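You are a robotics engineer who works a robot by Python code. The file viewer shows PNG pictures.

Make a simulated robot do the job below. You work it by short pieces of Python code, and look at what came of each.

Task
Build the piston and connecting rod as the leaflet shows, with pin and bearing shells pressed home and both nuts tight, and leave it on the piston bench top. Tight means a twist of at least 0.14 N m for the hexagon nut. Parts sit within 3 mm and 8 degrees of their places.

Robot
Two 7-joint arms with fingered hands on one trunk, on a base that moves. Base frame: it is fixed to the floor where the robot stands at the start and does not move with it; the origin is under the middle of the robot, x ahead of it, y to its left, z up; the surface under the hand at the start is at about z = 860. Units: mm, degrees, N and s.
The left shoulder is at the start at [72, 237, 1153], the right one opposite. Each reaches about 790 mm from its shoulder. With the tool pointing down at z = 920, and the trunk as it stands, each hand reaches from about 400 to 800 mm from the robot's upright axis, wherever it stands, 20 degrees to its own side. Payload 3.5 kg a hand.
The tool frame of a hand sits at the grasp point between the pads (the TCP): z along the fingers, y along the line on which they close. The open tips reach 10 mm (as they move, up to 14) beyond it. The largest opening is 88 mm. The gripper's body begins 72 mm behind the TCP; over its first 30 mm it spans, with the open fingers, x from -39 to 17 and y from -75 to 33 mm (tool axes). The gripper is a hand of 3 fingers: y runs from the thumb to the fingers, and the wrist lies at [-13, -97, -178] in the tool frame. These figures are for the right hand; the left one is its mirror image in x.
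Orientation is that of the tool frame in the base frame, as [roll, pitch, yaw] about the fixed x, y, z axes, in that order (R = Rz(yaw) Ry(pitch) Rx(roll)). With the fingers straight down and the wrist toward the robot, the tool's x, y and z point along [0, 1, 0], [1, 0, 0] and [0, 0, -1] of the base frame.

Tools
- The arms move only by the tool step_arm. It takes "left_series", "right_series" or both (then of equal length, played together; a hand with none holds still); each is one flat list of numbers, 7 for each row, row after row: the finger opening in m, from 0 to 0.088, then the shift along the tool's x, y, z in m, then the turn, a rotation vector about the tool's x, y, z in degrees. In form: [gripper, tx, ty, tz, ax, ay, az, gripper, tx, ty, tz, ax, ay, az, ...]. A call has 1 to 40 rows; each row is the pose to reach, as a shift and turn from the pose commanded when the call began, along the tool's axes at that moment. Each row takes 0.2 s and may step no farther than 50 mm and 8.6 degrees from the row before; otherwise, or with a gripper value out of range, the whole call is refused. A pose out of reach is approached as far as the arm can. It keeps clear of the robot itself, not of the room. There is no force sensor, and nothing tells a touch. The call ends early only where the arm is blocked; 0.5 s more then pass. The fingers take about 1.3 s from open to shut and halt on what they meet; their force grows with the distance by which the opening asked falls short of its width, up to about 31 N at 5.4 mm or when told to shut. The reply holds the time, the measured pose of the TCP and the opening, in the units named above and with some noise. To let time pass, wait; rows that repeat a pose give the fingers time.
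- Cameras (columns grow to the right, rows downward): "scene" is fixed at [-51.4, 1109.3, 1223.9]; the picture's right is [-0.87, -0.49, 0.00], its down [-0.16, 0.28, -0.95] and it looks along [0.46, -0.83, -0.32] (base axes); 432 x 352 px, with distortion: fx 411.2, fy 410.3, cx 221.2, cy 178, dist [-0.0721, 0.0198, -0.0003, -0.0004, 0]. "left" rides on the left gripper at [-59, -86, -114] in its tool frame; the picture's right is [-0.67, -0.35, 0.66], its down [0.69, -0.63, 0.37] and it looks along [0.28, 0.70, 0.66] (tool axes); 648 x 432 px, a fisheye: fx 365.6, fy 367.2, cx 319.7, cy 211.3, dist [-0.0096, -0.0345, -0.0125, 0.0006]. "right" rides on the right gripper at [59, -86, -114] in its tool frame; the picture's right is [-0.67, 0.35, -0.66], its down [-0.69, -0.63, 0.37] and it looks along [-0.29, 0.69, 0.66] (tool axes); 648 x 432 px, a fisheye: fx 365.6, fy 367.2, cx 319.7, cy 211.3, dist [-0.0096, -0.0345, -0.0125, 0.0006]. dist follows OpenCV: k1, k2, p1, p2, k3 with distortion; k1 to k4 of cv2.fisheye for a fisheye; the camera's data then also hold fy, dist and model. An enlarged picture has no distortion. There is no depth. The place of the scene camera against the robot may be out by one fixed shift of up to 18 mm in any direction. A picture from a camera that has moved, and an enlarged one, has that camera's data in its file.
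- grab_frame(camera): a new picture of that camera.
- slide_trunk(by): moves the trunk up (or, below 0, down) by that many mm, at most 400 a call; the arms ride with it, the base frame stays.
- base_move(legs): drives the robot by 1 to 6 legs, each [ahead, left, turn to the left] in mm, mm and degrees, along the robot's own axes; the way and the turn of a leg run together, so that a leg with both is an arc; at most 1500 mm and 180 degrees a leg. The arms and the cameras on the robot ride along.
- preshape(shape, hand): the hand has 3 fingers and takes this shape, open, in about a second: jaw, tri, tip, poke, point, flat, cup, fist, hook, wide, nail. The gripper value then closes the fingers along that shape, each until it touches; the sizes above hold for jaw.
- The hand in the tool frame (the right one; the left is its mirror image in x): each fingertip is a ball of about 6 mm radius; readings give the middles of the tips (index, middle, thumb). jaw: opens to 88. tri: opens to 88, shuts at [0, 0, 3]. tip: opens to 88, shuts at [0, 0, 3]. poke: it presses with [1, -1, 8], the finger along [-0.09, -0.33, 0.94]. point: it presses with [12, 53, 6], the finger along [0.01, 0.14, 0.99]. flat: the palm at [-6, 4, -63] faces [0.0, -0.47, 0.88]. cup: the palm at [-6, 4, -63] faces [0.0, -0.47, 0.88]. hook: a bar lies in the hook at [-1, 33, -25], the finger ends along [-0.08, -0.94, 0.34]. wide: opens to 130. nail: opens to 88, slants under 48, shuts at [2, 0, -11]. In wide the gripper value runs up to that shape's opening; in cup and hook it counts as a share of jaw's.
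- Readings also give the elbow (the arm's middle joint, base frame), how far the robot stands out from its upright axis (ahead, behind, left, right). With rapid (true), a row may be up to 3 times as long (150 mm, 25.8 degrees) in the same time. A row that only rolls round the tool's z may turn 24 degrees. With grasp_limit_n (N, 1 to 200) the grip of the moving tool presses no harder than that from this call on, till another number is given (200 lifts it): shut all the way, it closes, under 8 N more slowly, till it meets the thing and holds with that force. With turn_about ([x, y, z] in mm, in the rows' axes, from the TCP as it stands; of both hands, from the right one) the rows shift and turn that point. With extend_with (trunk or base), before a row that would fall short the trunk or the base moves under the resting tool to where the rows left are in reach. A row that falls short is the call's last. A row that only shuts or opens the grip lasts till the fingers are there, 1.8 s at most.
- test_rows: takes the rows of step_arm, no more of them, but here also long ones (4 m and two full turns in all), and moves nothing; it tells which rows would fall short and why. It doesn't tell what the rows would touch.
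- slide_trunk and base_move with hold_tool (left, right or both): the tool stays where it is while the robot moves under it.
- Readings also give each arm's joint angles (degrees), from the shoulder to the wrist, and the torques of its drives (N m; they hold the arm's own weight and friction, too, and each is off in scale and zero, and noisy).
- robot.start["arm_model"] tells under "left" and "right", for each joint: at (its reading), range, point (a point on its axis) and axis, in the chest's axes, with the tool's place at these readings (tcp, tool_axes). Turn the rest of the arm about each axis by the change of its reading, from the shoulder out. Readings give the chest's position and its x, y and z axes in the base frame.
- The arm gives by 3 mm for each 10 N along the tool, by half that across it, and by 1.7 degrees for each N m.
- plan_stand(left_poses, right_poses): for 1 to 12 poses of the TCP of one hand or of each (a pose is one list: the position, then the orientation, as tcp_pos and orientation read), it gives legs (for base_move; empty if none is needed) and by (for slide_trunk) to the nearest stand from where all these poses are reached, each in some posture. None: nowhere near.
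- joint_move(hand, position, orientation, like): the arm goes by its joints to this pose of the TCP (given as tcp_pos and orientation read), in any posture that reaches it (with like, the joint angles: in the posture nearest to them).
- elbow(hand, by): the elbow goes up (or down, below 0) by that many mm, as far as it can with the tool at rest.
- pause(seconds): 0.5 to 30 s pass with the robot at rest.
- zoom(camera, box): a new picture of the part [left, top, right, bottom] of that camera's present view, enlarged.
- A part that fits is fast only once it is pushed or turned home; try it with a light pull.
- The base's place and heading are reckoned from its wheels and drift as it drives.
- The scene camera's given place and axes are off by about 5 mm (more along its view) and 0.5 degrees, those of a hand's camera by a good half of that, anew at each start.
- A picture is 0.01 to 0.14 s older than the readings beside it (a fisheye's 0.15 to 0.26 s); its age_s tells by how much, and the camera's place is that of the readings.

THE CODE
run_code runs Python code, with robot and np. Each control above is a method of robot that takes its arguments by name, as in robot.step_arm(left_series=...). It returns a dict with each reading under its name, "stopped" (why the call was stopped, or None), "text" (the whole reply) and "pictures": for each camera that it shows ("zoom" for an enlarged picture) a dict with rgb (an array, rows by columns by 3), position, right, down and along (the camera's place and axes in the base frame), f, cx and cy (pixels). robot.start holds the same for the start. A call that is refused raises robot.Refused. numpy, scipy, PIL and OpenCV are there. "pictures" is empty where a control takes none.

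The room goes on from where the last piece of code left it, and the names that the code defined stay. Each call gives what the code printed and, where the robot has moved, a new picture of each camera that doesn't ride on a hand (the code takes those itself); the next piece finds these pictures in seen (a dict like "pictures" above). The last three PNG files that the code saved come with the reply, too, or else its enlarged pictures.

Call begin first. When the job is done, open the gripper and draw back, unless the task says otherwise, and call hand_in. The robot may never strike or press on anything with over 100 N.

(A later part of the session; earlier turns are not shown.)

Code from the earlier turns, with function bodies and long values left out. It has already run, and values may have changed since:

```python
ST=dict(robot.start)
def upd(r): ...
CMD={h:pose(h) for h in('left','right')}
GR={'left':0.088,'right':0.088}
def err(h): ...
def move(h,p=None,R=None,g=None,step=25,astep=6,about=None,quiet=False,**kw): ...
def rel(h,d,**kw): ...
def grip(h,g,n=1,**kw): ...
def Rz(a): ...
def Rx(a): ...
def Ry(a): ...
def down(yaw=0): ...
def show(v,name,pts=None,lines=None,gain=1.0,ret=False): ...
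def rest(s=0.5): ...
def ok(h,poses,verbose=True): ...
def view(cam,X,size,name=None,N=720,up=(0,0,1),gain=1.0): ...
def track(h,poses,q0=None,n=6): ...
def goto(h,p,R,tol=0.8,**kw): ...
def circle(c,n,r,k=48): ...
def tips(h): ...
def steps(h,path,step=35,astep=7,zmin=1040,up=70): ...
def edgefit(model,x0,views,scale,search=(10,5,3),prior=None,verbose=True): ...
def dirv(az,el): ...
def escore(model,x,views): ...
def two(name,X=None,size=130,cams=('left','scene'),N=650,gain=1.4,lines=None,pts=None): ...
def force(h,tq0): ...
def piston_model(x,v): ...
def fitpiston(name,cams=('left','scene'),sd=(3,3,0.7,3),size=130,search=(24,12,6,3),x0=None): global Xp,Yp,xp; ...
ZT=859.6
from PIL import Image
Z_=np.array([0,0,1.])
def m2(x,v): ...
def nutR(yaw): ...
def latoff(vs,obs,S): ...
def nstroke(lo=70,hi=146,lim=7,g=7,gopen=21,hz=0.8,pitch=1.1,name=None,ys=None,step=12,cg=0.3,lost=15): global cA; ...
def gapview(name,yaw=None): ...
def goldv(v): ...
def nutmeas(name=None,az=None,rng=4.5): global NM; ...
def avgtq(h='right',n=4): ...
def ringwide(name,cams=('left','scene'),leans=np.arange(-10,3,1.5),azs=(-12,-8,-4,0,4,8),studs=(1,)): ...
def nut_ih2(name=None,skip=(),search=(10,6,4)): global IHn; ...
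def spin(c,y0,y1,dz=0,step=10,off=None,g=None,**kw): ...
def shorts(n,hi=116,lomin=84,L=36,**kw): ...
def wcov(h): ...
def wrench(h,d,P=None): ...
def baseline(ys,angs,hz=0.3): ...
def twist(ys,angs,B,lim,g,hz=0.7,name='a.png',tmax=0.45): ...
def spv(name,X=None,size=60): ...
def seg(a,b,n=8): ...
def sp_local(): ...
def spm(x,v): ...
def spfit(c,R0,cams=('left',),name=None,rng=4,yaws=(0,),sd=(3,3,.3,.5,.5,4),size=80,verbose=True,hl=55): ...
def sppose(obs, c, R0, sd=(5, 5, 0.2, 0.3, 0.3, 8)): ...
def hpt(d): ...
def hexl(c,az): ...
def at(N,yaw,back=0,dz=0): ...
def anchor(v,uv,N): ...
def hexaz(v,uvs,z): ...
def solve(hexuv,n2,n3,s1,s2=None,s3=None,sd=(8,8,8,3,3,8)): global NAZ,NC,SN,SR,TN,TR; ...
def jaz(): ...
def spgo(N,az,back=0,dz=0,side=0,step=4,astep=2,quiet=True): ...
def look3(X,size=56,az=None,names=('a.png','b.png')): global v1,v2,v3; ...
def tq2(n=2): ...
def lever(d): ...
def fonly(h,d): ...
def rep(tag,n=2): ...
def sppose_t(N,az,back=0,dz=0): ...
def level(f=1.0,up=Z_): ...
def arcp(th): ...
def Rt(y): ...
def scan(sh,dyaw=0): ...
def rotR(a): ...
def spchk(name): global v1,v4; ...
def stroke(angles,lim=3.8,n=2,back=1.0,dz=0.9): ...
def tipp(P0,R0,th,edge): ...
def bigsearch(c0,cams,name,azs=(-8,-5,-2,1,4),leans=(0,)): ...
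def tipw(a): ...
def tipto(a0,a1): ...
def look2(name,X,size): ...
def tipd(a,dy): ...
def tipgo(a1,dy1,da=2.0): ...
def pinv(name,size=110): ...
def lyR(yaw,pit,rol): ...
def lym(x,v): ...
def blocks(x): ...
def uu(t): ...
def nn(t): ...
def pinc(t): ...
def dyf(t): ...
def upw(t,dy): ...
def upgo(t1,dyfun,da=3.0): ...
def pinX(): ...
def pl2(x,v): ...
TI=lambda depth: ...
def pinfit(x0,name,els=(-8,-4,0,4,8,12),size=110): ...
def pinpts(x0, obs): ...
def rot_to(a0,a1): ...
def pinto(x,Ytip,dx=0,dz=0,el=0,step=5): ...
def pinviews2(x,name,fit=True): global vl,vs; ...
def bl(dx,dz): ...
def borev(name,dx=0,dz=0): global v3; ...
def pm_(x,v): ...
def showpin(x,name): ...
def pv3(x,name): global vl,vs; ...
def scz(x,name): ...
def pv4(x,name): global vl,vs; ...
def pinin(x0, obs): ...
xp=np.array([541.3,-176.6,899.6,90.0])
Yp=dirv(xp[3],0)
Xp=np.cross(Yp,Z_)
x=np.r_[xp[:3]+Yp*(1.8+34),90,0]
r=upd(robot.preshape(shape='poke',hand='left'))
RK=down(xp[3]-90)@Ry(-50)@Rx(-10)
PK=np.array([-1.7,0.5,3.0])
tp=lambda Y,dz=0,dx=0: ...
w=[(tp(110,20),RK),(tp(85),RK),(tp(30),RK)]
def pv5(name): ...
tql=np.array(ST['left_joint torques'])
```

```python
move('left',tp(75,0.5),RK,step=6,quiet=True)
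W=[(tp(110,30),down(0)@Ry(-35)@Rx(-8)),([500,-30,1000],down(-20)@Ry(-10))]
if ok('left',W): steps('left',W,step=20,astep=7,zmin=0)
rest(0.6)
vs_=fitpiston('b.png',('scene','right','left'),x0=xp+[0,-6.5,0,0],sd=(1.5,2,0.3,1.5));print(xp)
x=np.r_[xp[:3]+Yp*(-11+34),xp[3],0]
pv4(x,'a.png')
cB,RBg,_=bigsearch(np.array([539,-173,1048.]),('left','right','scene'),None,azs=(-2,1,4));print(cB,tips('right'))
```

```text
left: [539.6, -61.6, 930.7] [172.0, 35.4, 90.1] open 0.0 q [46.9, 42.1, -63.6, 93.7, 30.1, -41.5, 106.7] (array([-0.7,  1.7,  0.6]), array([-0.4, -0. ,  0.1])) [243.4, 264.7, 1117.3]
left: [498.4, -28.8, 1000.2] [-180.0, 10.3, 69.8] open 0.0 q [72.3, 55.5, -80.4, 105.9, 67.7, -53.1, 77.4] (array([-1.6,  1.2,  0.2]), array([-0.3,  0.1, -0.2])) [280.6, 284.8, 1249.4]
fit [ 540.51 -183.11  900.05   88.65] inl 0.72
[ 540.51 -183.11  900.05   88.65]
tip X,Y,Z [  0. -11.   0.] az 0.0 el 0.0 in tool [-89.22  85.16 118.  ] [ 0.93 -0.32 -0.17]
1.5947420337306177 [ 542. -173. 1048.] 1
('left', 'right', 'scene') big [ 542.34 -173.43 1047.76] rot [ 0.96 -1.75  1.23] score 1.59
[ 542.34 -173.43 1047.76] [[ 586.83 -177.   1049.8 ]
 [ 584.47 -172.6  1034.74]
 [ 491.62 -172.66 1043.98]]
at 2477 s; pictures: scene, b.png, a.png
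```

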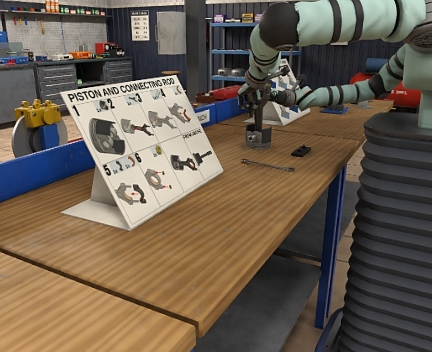

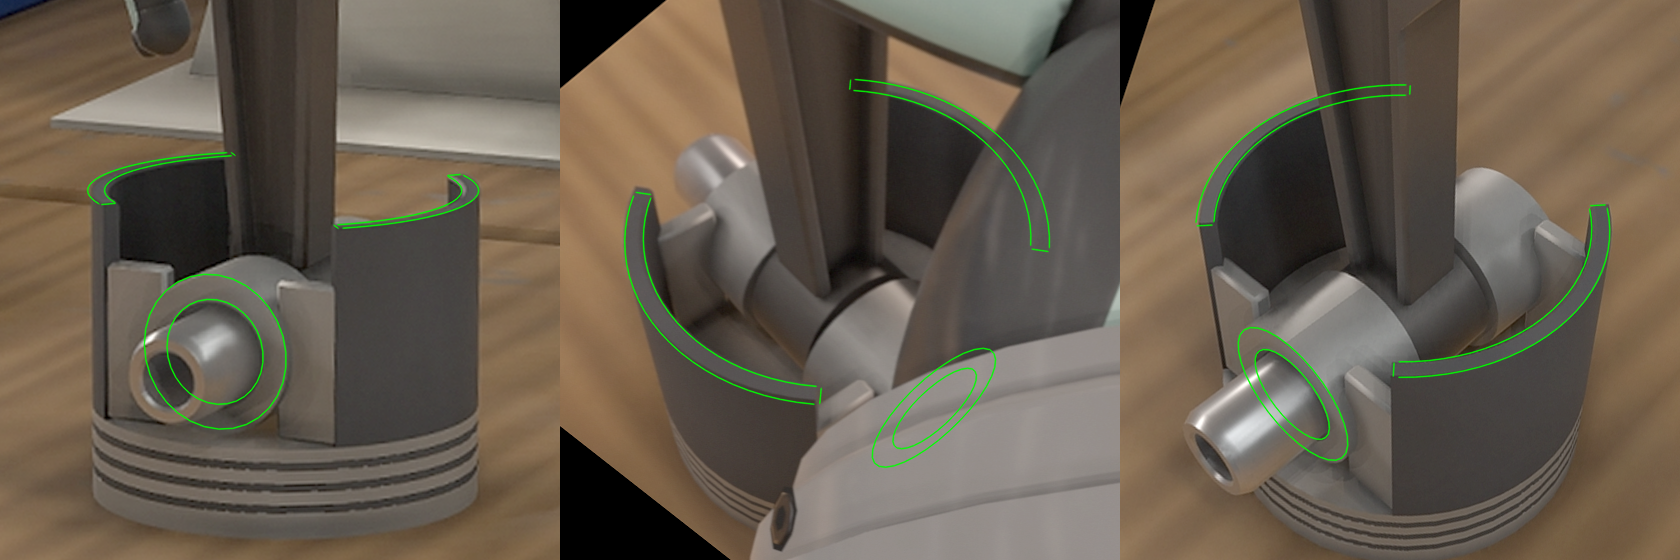

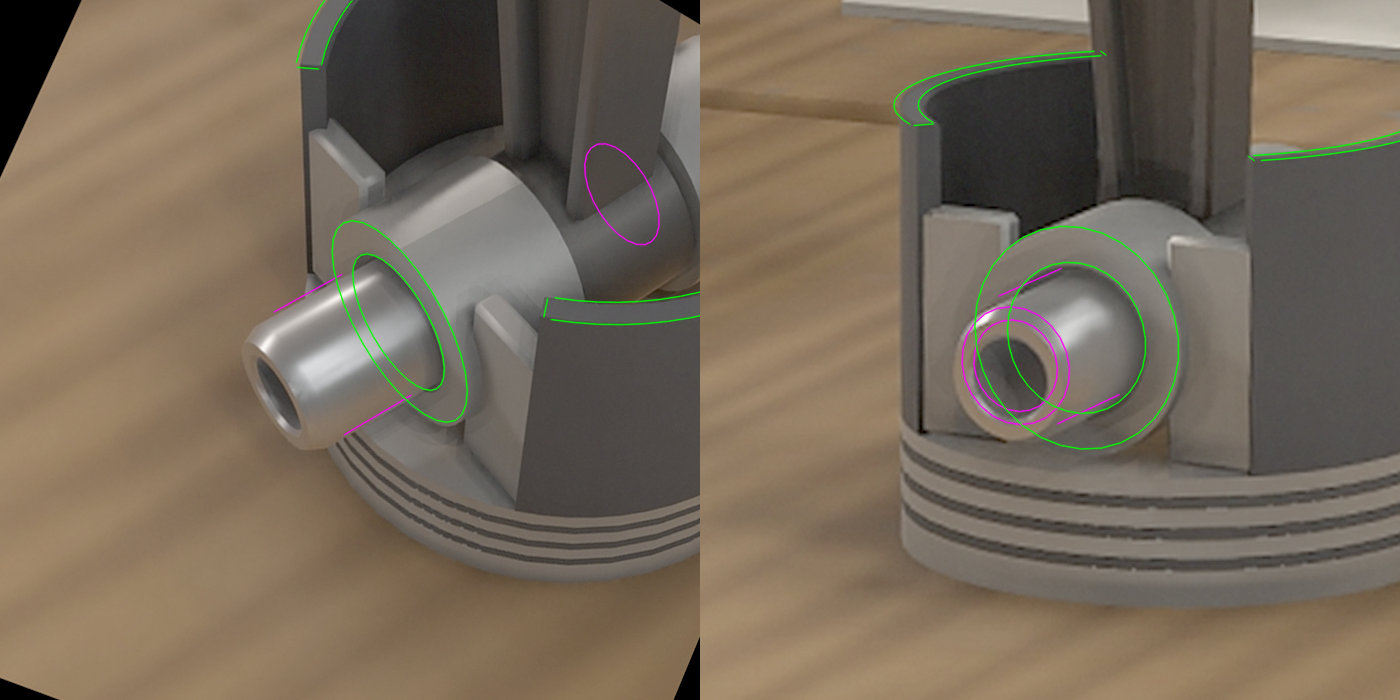

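```python
xp[2]=899.7;xp[3]=89.5;Yp=dirv(xp[3],0);Xp=np.cross(Yp,Z_)
p,R=CMD['right'];Q=Rx(4.2);c0=xp[:3].copy()
P=(c0+Q@(p-c0)+[0,0,-1.0],Q@R)
if ok('right',[P]): move('right',*P,step=4,astep=1.5)
rest(0.6)
x=np.r_[xp[:3]+Yp*(-11+34),xp[3],0]
pv4(x,'a.png')
two('b.png',np.array([540,-183,975.]),250,cams=('left','scene'),N=700,gain=1.6);print(tips('right'))
```

```text
right: [540.0, -187.0, 1043.9] [-1.6, -80.6, -91.0] open 78.2 q [30.8, 34.2, -40.8, 82.2, -8.6, 21.9, 138.0] err (array([ 1.5, -2.1,  0.9]), array([-0.1, -0.1, -0.3]))
tip X,Y,Z [  0. -11.   0.] az 0.0 el 0.0 in tool [-89.41  84.77 118.29] [ 0.93 -0.34 -0.17]
[[ 586.07 -186.61 1047.73]
 [ 584.97 -183.09 1034.62]
 [ 491.95 -182.4  1043.59]]
at 2479 s; pictures: scene, a.png, b.png
```

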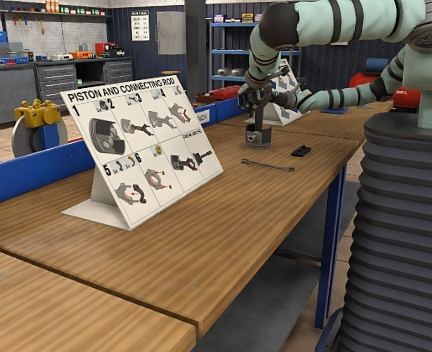

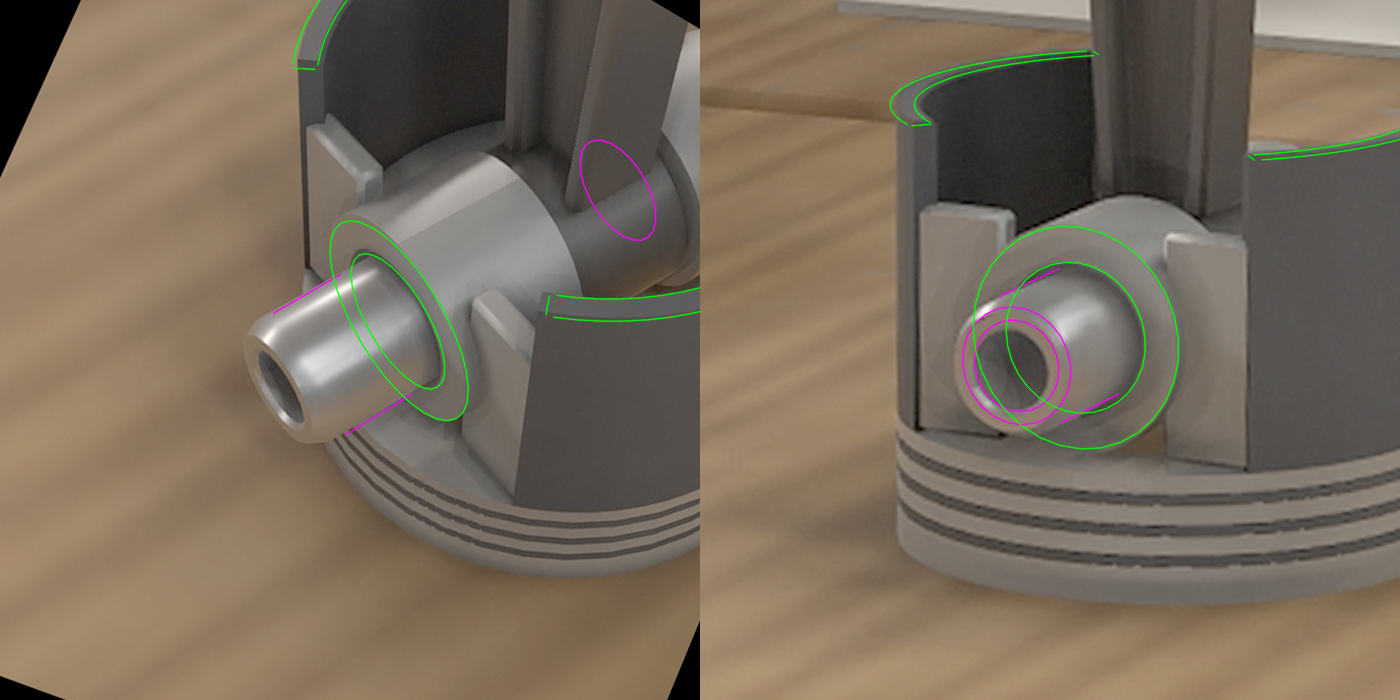

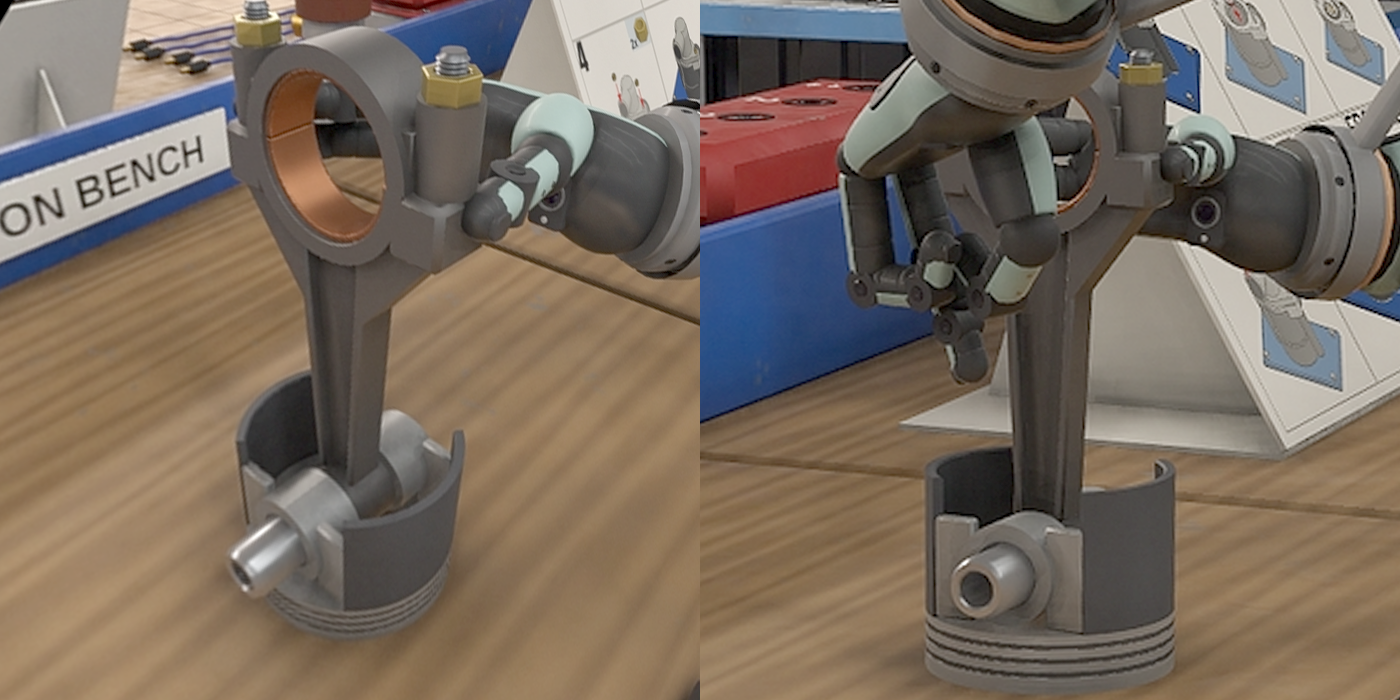

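```python
RK=down(xp[3]-90)@Ry(-50)@Rx(-10)
W=[(tp(110,30),down(0)@Ry(-35)@Rx(-8)),(tp(80,3),RK)]
if ok('left',W):
    steps('left',W,step=25,astep=7,zmin=0)
    move('left',tp(68,0.3),RK,step=5,quiet=True);rest(0.5);tql=np.array(ST['left_joint torques']);pv5('a.png')
    move('left',tp(56,0.3),RK,step=1.5,quiet=True);rest(0.5);print(force('left',tql));pv5('b.png')
```

```text
left: [540.7, -68.3, 930.7] [172.0, 35.2, 89.7] open 0.0 q [47.9, 41.6, -64.6, 93.4, 29.9, -41.7, 107.6] (array([0.2, 1.5, 0.5]), array([-0.2,  0. , -0.3])) [247.5, 260.0, 1121.2]
left: [541.2, -98.9, 902.8] [169.9, 50.0, 89.2] open 0.0 q [37.9, 32.8, -56.8, 83.8, 15.2, -23.9, 108.4] (array([ 1. ,  0.9, -0.4]), array([-0. , -0.1, -0.2])) [218.8, 233.0, 1064.0]
errL [-0.2  0.1 -0.5] tip [-0.45 67.51  0.42]
[ 2.47 -3.96 -1.76]
errL [-1.4  1.4  0.1] tip [-1.75 56.81  1.02]
at 2486 s; pictures: scene, a.png, b.png
```

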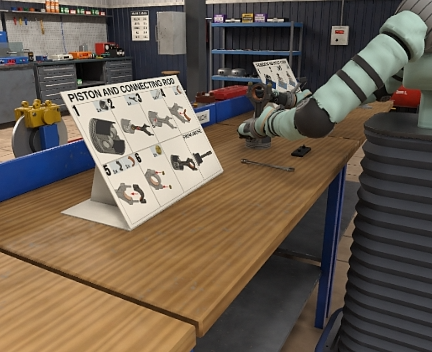

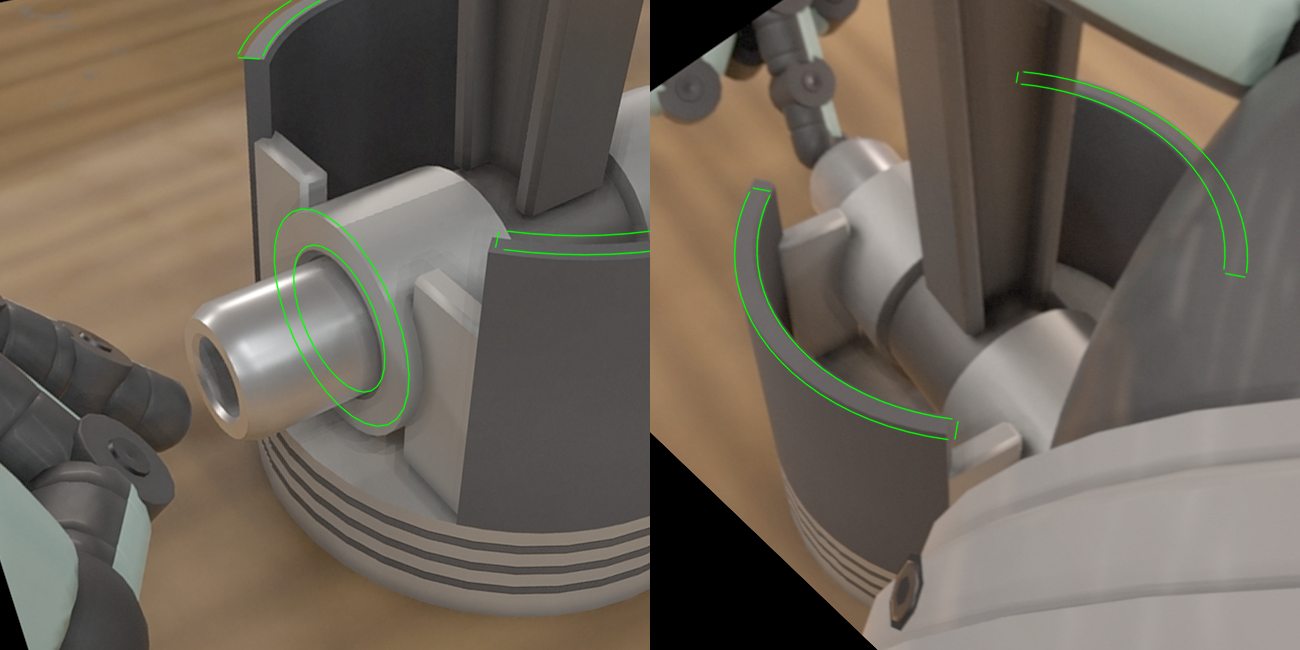

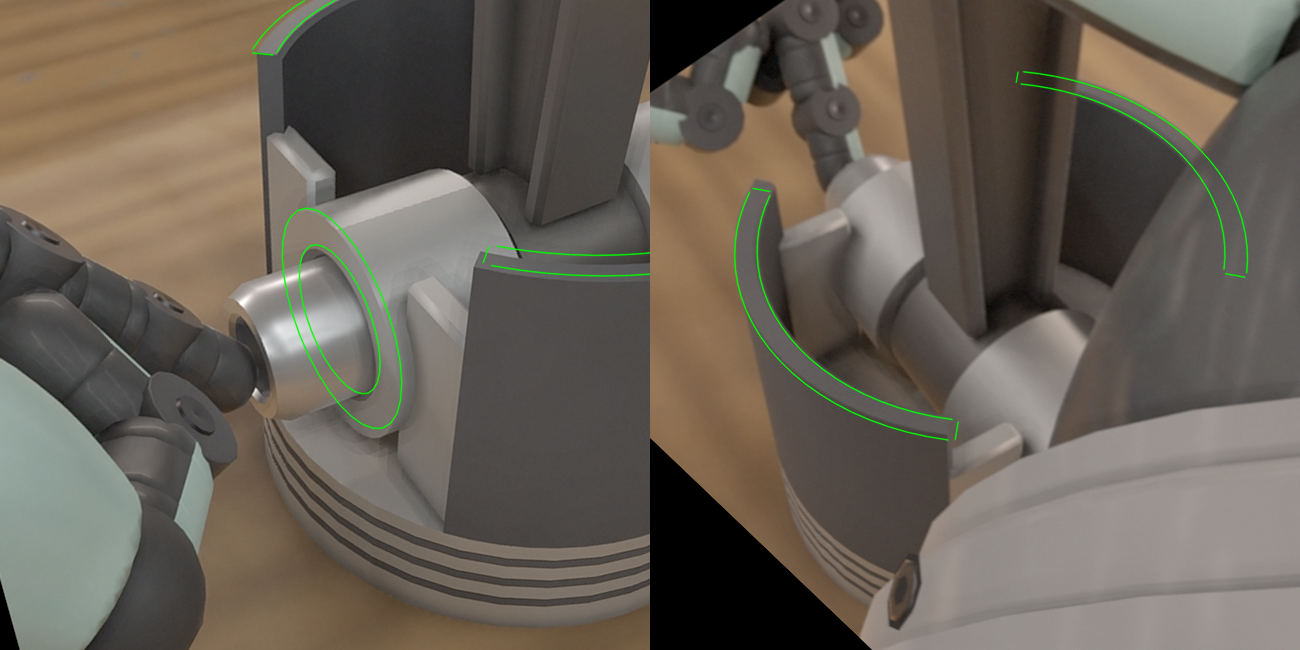

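```python
move('left',tp(49,0.8),RK,step=1.4,quiet=True);rest(0.5);print(force('left',tql));pv5('a.png')
move('left',tp(43,1.0),RK,step=1.2,quiet=True);rest(0.5);print(force('left',tql));pv5('b.png');
```

```text
[ 2.53 -4.75 -1.87]
errL [-1.8  1.1 -1.5] tip [-2.15 49.51 -0.08]
[ 2.36 -4.34 -2.06]
errL [-0.1  0.7 -0.7] tip [-0.55 43.11  0.92]
at 2490 s; pictures: scene, a.png, b.png
```

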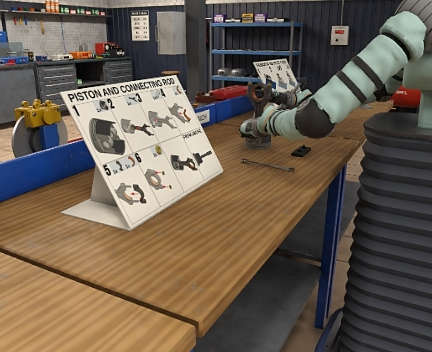

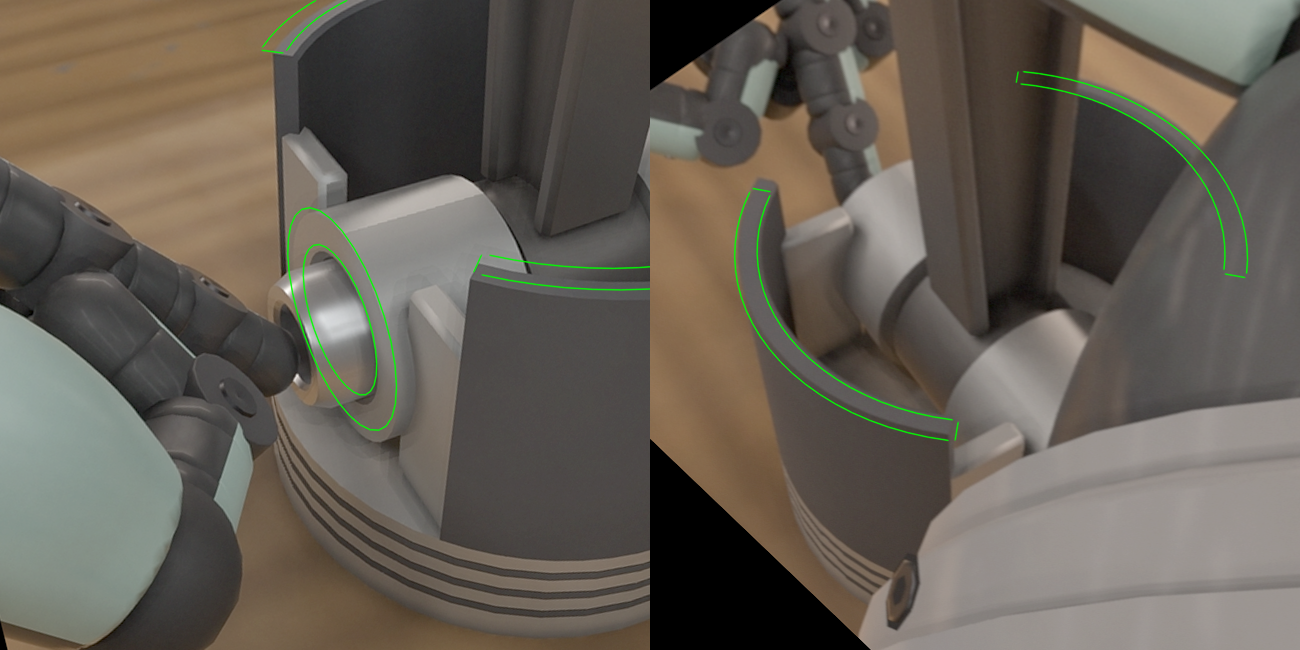

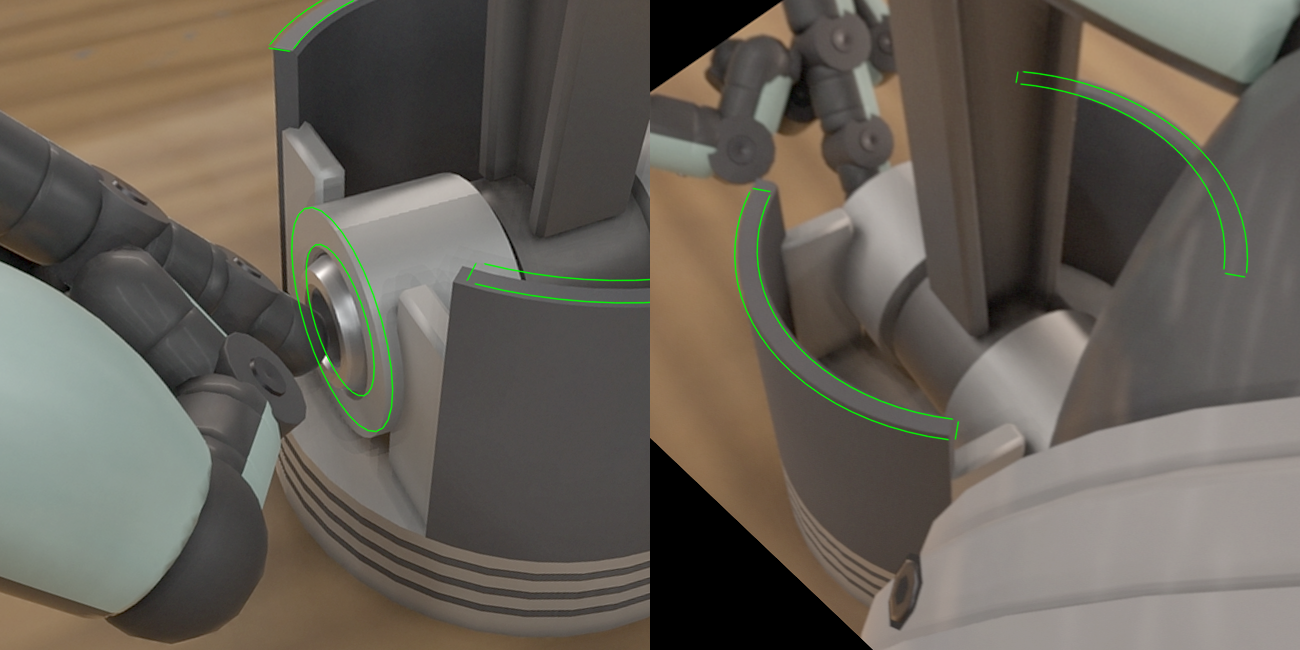

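```python
move('left',tp(40.5,1.0),RK,step=1.0,quiet=True);rest(0.5);print(force('left',tql))
move('left',tp(38.5,1.0),RK,step=1.0,quiet=True);rest(0.5);print(force('left',tql));pv5('a.png')
move('left',tp(50,1.0),RK,step=3,quiet=True);move('left',tp(85,8),RK,step=12,quiet=True);rest(0.6)
vl=view('left',xp[:3]+Yp*35,50,None,N=650);show(vl,'b.png',gain=1.8)
```

```text
[ 2.96 -5.83 -2.99]
[ 4.18 -7.82 -4.98]
errL [-0.6  0.8  0.8] tip [-0.21 39.38  2.48]
at 2496 s; pictures: scene, a.png, b.png
```

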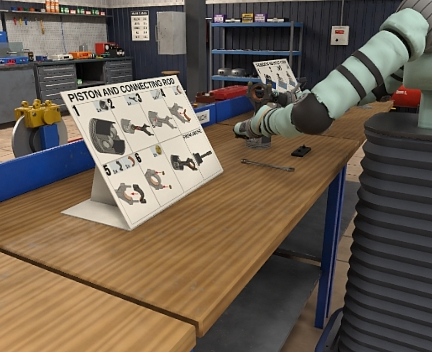

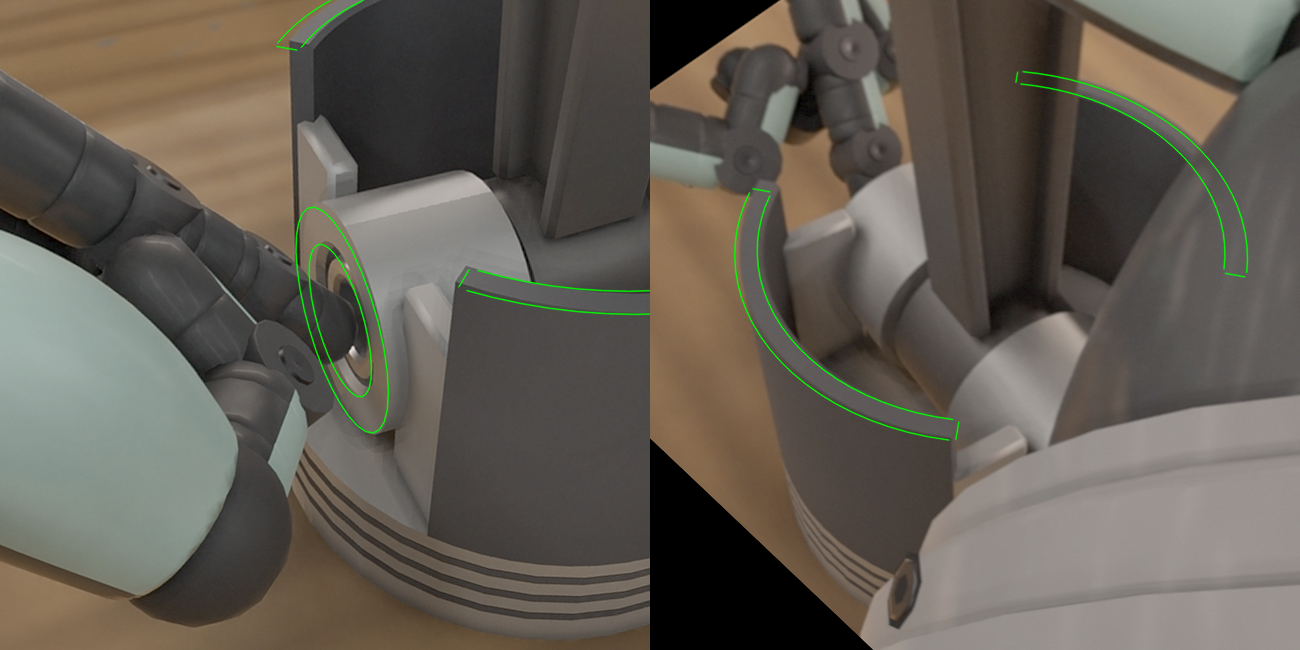

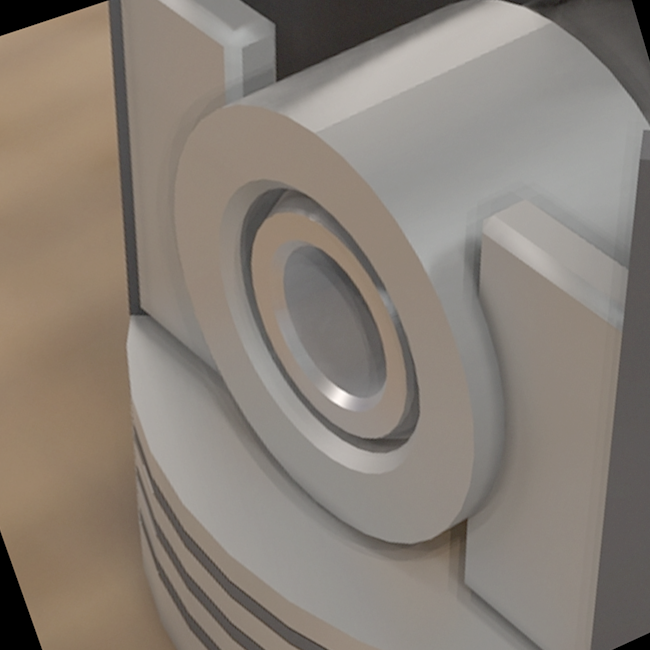

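```python
def recess(v,c0,n0,name,d0=1.5):
    n0=np.array(n0,float);n0/=np.linalg.norm(n0);a=np.cross(n0,[0.3,0.5,0.81]);a/=np.linalg.norm(a);b=np.cross(n0,a)
    def m1(y,v):
        n=n0+a*y[3]+b*y[4];n/=np.linalg.norm(n);return [circle(y[:3],n,y[5],48),circle(y[:3],n,y[6],48)]
    g=np.arange(-4,4.1,0.5)
    st=max([np.r_[c0+v['right']*i+v['down']*j,0,0,18,12.3] for i in g for j in g],key=lambda y:escore(m1,y,[v]))
    y=edgefit(m1,st,[v],[2,2,2,0.04,0.04,0.15,0.3],search=(14,8,4));n=n0+a*y[3]+b*y[4];n/=np.linalg.norm(n)
    o=v['position']-y[:3];s=o-n*(o@n);ang=np.degrees(np.arctan2(np.linalg.norm(s),o@n));s/=np.linalg.norm(s);t=np.cross(n,s)
    def m2(z,v): return [circle(y[:3]-n*z[0]+t*z[1],n,z[2],48)]
    st=max([np.r_[d,e,9.4] for d in np.arange(-1,6,0.2) for e in(-0.4,0,0.4)],key=lambda z:escore(m2,z,[v]))
    z=edgefit(m2,st,[v],[1,0.5,0.2],search=(8,4,3))
    show(v,name,lines=[(L,0) for L in m1(y,v)]+[(L,1) for L in m2(z,v)],gain=1.8);print('recess',z,'view angle',round(ang,1),'side dir',s);return y,n,z
_=recess(vl,xp[:3]+Yp*35.7,Yp,'a.png')
```

```text
fit [ 540.26 -146.65  900.49    0.04   -0.01   18.2    12.23] inl 0.97
fit [ 0.97 -0.23  9.45] inl 1.0
recess [ 0.97 -0.23  9.45] view angle 61.6 side dir [-0.68  0.04  0.73]
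at 2496 s; pictures: a.png
```

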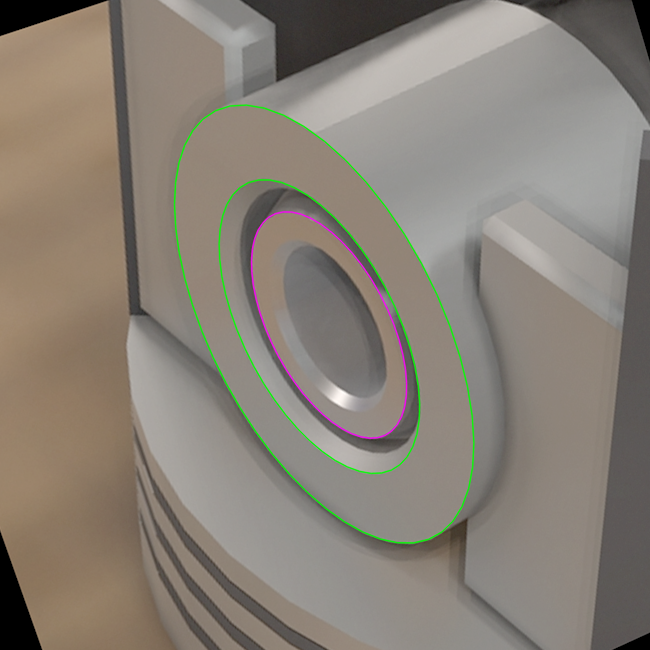

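```python
move('left',tp(120,40),down(0)@Ry(-55)@Rx(-8),step=20,quiet=True)
r=upd(robot.preshape(shape='jaw',hand='left'));GR['left']=0.088
grip('left',52,1,quiet=True)
RH=down(0)@Ry(-85)
def dnw(t,E,dy=0.0,L=88.0,Rh=RH,k=1.0):
    # tipping toward -Y about crown edge E (mirror of upw)
    M=np.diag([1,-1,1.]);p=E+M@(pinc(t)+L*uu(t)+np.array([0,dy,0]))
    Q=Rx(t*k);Rr=Q@Rh
    return p-Rr@np.array([1.5,-0.7,2.0]),Rr
for yc in(-183,-120,-90):
    E=np.array([540.5,yc-44,ZT])
    pl=[(np.array([540,-110,988.]),RH),dnw(0,np.array([540.5,-227,ZT]))]+[dnw(t,E,0.15*t) for t in(0,20,40,60,80,99)]
    print(yc,ok('left',pl))
track('left',pl);print(ST['chest_position'] if 'chest_position' in ST else [k for k in ST])
```

```text
left hand would fall short: row 13, 14, 15, 16 (row 13: the arm would meet the other arm; short by 11.0 mm and 4.0 degrees; no clear posture reaches the last pose from here; it does with the base 71.0 mm ahead and -71.0 to the left and the trunk moved by -150.0; with extend_with the robot looks for a place from which the rows are in reach)
-183 False
left hand would fall short: row 15, 16, 17 (row 15: the arm would meet the other arm; short by 4.0 mm and 2.0 degrees; no clear posture reaches the last pose from here; it does with the base 0.0 mm ahead and -100.0 to the left and the trunk moved by -150.0; with extend_with the robot looks for a place from which the rows are in reach)
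-120 False
left hand would fall short: row 16, 17 (row 16: the arm would meet the other arm; short by 20.0 mm and 9.0 degrees; the last pose is in reach with the trunk moved by -200.0 mm; with extend_with the robot looks for a place from which the rows are in reach)
-90 False
   left [ 540. -110.  988.] [ 49.  38. -72.  76.  44.  23.  93.] 0.0 elbow [ 253.  245. 1115.] wrist [443.  68. 991.]
   left [ 541. -181.  989.] [ 49.  28. -68.  71.  51.  16.  85.] 0.0 elbow [ 261.  194. 1093.] wrist [444.  -3. 992.]
   left [541. -88. 989.] [ 51.  42. -77.  76.  47.  27.  92.] 0.0 elbow [ 256.  257. 1130.] wrist [444.  90. 992.]
   left [ 541. -139.  998.] [ 44.  34. -53.  86.  58. -19.  80.] 0.0 elbow [ 245.  231. 1094.] wrist [ 444.   27. 1061.]
   left [ 541. -191.  989.] [ 47.  21. -47.  84.  47. -52.  89.] 0.0 elbow [ 261.  164. 1082.] wrist [ 444.  -56. 1105.]
   left [ 541. -235.  964.] [ 57.   9. -53.  72.  44. -70.  94.] 0.0 elbow [ 286.   91. 1107.] wrist [ 444. -148. 1119.]
   left [ 541. -268.  926.] [ 71.  -6. -66.  45.  48. -75.  95.] 0.0 elbow [ 290.   -3. 1155.] wrist [ 444. -240. 1102.]
   left [ 541. -286.  887.] [ 79. -21. -78.   4.  52. -68.  83.] 0.442 elbow [ 252.  -81. 1180.] wrist [ 476. -230. 1079.]
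['stopped', 'text', 't', 'left_tcp_pos', 'left_orientation', 'left_opening', 'left_shape', 'left_fingertips', 'left_joint angles', 'left_joint torques', 'left_elbow', 'right_tcp_pos', 'right_orientation', 'right_opening', 'right_shape', 'right_fingertips', 'right_joint angles', 'right_joint torques', 'right_elbow', 'trunk travel left (down, up)', 'robot x, y, heading', 'stands out', 'chest position', 'chest axes', 'pictures', 'arm_model', 'taken', "right joints allow a turn about the tool's z of", 'right hand out of reach, approached as far as the arm can', "left joints allow a turn about the tool's z of", 'left hand out of reach, approached as far as the arm can', '_']
at 2499 s; pictures: scene
```

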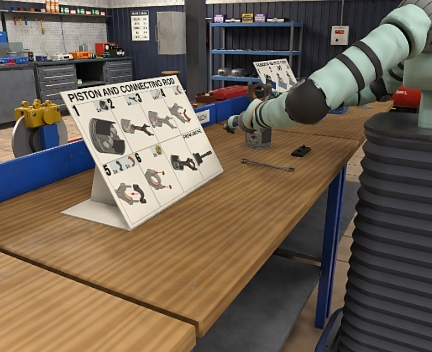

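```python
def dnw(t,C,yaw,dy=0.0,L=88.0,k=1.0):
    # C: standing centre on the bench; tip toward -Y turned by yaw
    Qy=Rz(yaw);M=np.diag([1,-1,1.]);p=C+Qy@(M@(np.array([0,44,0])+pinc(t)+L*uu(t)+np.array([0,dy,0])))
    Rr=Qy@Rx(t*k)@RH
    return p-Rr@np.array([1.5,-0.7,2.0]),Rr
for C,yaw in((np.array([555,-120,ZT]),-35),(np.array([545,-110,ZT]),-30)):
    pl=[(np.array([540,-110,988.]),RH),dnw(0,np.array([540.5,-183,ZT]),0)]+[dnw(t,C,yaw,0.12*t,k=0.92) for t in(0,20,40,60,80,99)]
    track('left',pl);print()
print(ST['chest position'],ST['trunk travel left (down, up)'])
```

```text
left [ 540. -110.  988.] [ 49.  38. -72.  76.  44.  23.  93.] 0.0 elbow [ 253.  245. 1115.] wrist [443.  68. 991.]
   left [ 541. -181.  989.] [ 49.  28. -68.  71.  51.  16.  85.] 0.0 elbow [ 261.  194. 1093.] wrist [444.  -3. 992.]
   left [ 557. -119.  989.] [ 66.  20. -87.  27. -12.  82. 123.] 0.126 elbow [ 310.  134. 1151.] wrist [ 559.   81. 1016.]
   left [ 528. -160.  998.] [ 72.  27. -93.  49. -10.  54. 130.] 0.0 elbow [ 322.  158. 1189.] wrist [ 545.   33. 1057.]
   left [ 499. -202.  989.] [  88.   28. -111.   69.   13.   25.  126.] 0.0 elbow [ 339.  141. 1262.] wrist [ 500.  -31. 1098.]
   left [ 474. -237.  964.] [  99.   19. -122.   78.   44.    2.  109.] 0.0 elbow [ 340.   81. 1304.] wrist [ 451. -100. 1112.]
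   left [ 455. -264.  926.] [ 79.  15. -92.  78.  62. -45.  80.] 0.0 elbow [ 331.   87. 1205.] wrist [ 403. -169. 1098.]
   left [ 445. -278.  887.] [ 68.   3. -82.  70.  49. -69.  78.] 0.0 elbow [ 298.   42. 1139.] wrist [ 362. -228. 1065.]

   left [ 540. -110.  988.] [ 49.  38. -72.  76.  44.  23.  93.] 0.0 elbow [ 253.  245. 1115.] wrist [443.  68. 991.]
   left [ 541. -181.  989.] [ 49.  28. -68.  71.  51.  16.  85.] 0.0 elbow [ 261.  194. 1093.] wrist [444.  -3. 992.]
   left [ 547. -109.  989.] [ 65.  17. -94.  18.  -4.  85. 120.] 0.0 elbow [ 304.  117. 1136.] wrist [552.  94. 992.]
   left [ 521. -153.  998.] [ 75.  33. -99.  60.   6.  43. 125.] 0.0 elbow [ 322.  184. 1206.] wrist [ 521.   42. 1057.]
   left [ 496. -196.  989.] [  88.   30. -112.   76.   27.   17.  119.] 0.0 elbow [ 338.  153. 1269.] wrist [ 482.  -26. 1098.]
   left [ 474. -234.  964.] [  92.   23. -111.   81.   61.  -11.   93.] 0.0 elbow [ 342.  112. 1279.] wrist [ 440. -100. 1112.]
   left [ 458. -262.  926.] [ 73.  15. -84.  78.  58. -55.  83.] 0.0 elbow [ 322.   93. 1176.] wrist [ 398. -173. 1098.]
   left [ 449. -277.  887.] [ 66.   1. -80.  68.  48. -74.  82.] 0.0 elbow [ 293.   36. 1133.] wrist [ 362. -234. 1065.]

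[-17.4, -127.4, 1267.8] [-343.0, 112.0]
at 2499 s; pictures: none, as the robot has not moved
```

```python
CC=np.array([515,-105,ZT]);YW=-10
pl=[(np.array([540,-110,988.]),RH),dnw(0,np.array([540.5,-183,ZT]),0)]+[dnw(t,CC,YW,0.12*t,k=0.92) for t in(0,20,40,60,80,99)]
track('left',pl)
C0=np.array([540.4,-183.3,ZT])
gp=dnw(0,C0,0,L=87)
W=[(gp[0]+[0,75,0],RH),(gp[0]+[0,30,0],RH)]
if ok('left',W+[gp]):
    steps('left',W[:1],step=25,astep=7,zmin=0);goto('left',*W[1],step=15);rest(0.6)
    two('a.png',np.array([540,-175,990.]),150,cams=('left','right'),N=700,gain=1.6,pts=tips('left'));print(tips('left'))
```

```text
left [ 540. -110.  988.] [ 49.  38. -72.  76.  44.  23.  93.] 0.0 elbow [ 253.  245. 1115.] wrist [443.  68. 991.]
   left [ 541. -181.  989.] [ 49.  28. -68.  71.  51.  16.  85.] 0.0 elbow [ 261.  194. 1093.] wrist [444.  -3. 992.]
   left [ 516. -103.  989.] [ 58.  42. -88.  74.  38.  37. 100.] 0.001 elbow [ 276.  248. 1154.] wrist [452.  89. 992.]
   left [ 507. -153.  998.] [ 61.  42. -81.  86.  54.   3.  91.] 0.0 elbow [ 285.  243. 1168.] wrist [ 441.   29. 1057.]
   left [ 498. -203.  989.] [ 53.  29. -61.  89.  54. -38.  88.] 0.0 elbow [ 277.  197. 1116.] wrist [ 428.  -47. 1098.]
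   left [ 491. -246.  964.] [ 55.  16. -59.  83.  48. -63.  92.] 0.0 elbow [ 285.  126. 1105.] wrist [ 413. -131. 1112.]
   left [ 485. -278.  926.] [ 62.   3. -66.  69.  46. -76.  95.] 0.0 elbow [ 288.   51. 1120.] wrist [ 398. -214. 1098.]
   left [ 482. -295.  887.] [ 70. -13. -76.  44.  48. -78.  93.] 0.0 elbow [ 268.  -35. 1145.] wrist [ 386. -284. 1065.]
left: [540.0, -105.6, 988.6] [-179.8, 85.2, 90.3] open 51.9 q [43.3, 37.5, -62.7, 77.1, 24.9, 17.9, 108.9] (array([-1.1,  0.8,  0.3]), array([-0.2,  0. ,  0.1])) [237.4, 245.8, 1095.8]
left: [541.4, -151.8, 987.4] [-179.8, 85.2, 90.3] open 51.9 q [43.4, 30.5, -60.6, 74.7, 25.7, 13.3, 106.7] err (array([ 0.3, -0.4, -0.9]), array([-0.2,  0. ,  0.1])) elbow [239.7, 213.5, 1079.2]
[[ 572.51 -155.72  991.67]
 [ 573.8  -154.58  978.12]
 [ 508.51 -155.23  988.13]]
at 2503 s; pictures: scene, a.png
```

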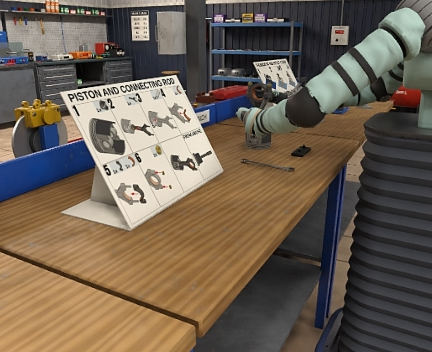

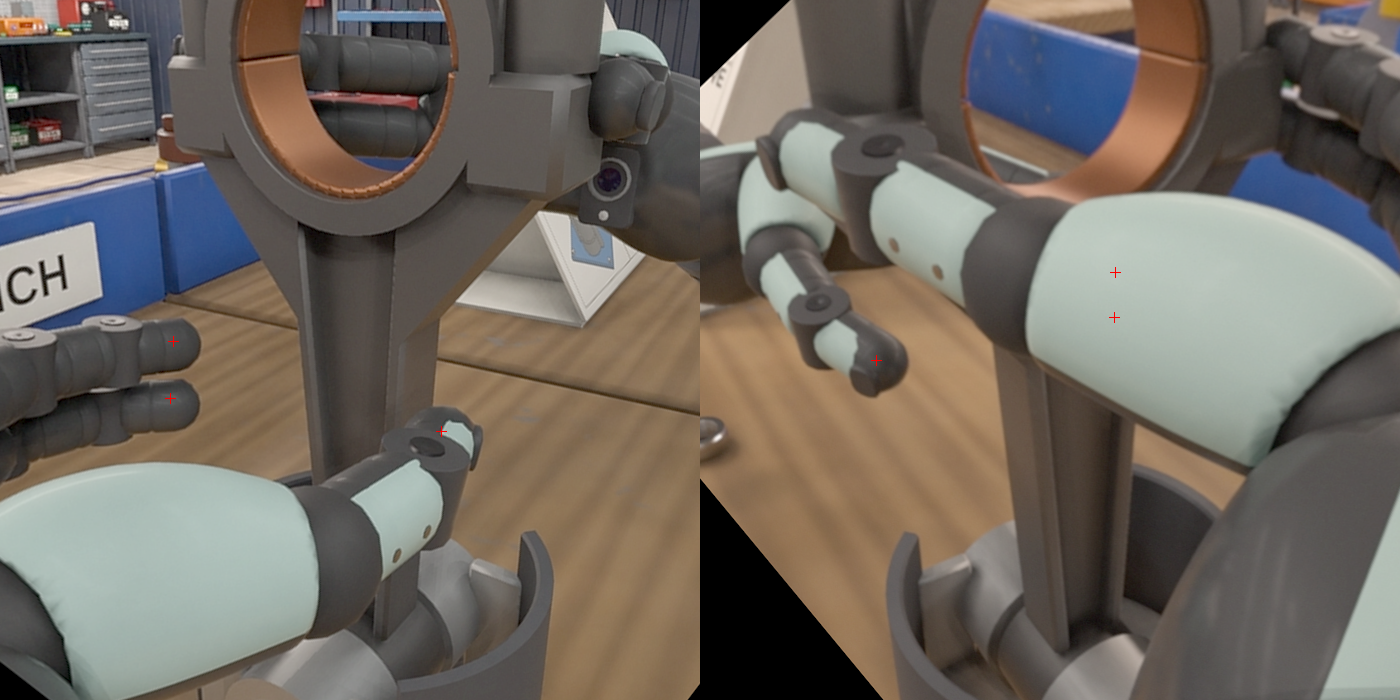

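```python
def shank(cx,cy,hx=11.5,hy=8.5):
    return [(np.array([[cx+sx*hx*k,cy+sy*hy,z] for z,k in((950,0.9),(995,1.02))]),i) for i,(sx,sy) in enumerate(((1,1),(-1,1),(-1,-1),(1,-1)))]
two('a.png',np.array([540,-180,975.]),110,cams=('left','right'),N=700,gain=1.8,lines=lambda v:shank(540,-183.5));
```

```text
at 2503 s; pictures: a.png
```

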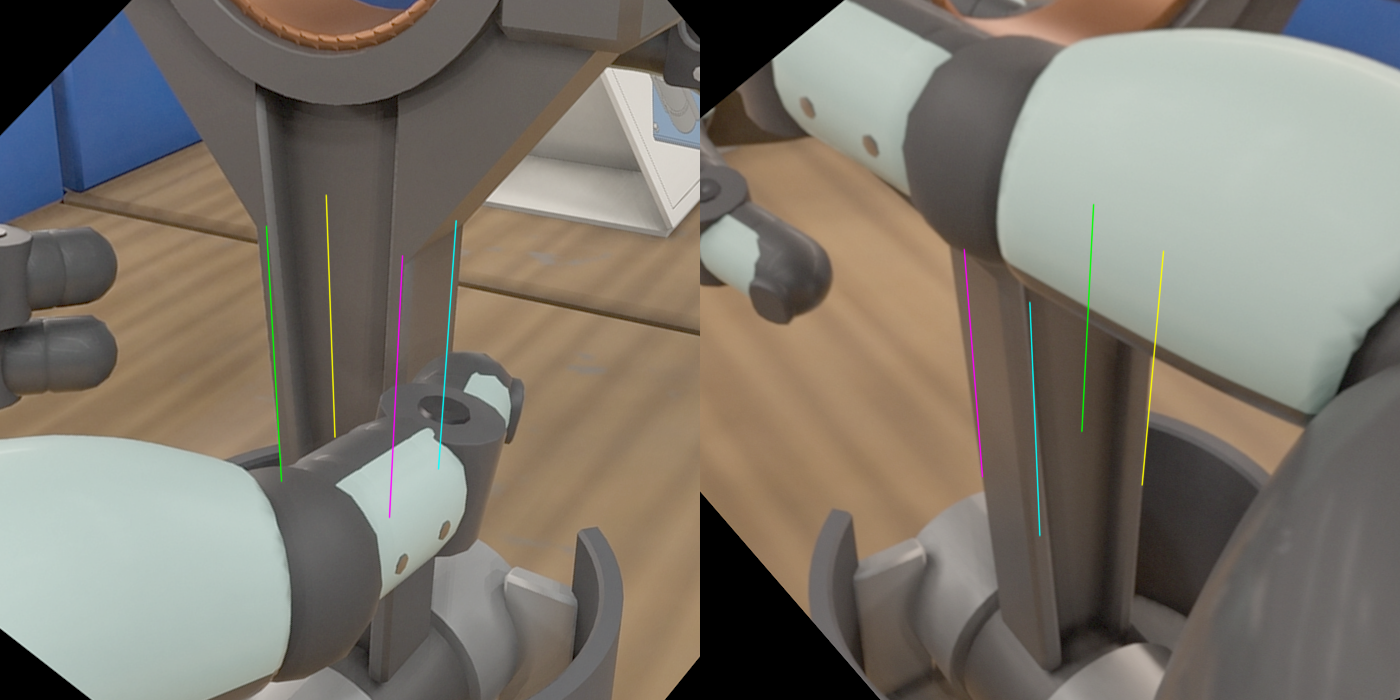

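```python
LL=84.5
gp=dnw(0,np.array([540.2,-183.3,ZT]),0,L=LL)
move('left',*gp,g=40,step=8);print(tips('left'))
grip('left',28,2,quiet=True);grip('left',15,3,grasp_limit_n=26);rest(0.5);print(ST['left_fingertips'],tips('left'))
two('a.png',np.array([540,-180,985.]),120,cams=('left','right'),N=700,gain=1.8);
```

```text
left: [541.8, -182.6, 986.0] [179.4, 85.1, 89.6] open 39.7 q [43.7, 25.6, -59.3, 72.2, 25.8, 11.0, 105.2] err (array([ 0.9, -1.2,  0.2]), array([-0.1, -0.1,  0.2]))
[[ 567.71 -186.41  990.51]
 [ 568.01 -184.26  977.14]
 [ 513.41 -185.19  985.76]]
left: [540.7, -182.7, 986.4] [177.3, 85.3, 87.3] open 18.5 q [43.9, 25.6, -59.6, 72.0, 25.6, 11.6, 105.2] err (array([-0.2, -1.3,  0.6]), array([-0.3, -0.2, -0. ]))
[[-6.1, 16.3, 3.2], [8.6, 15.6, 2.6], [-0.1, -17.8, 2.8]] [[ 556.92 -186.28  992.37]
 [ 556.18 -184.43  977.77]
 [ 522.8  -185.43  986.5 ]]
at 2507 s; pictures: scene, a.png
```

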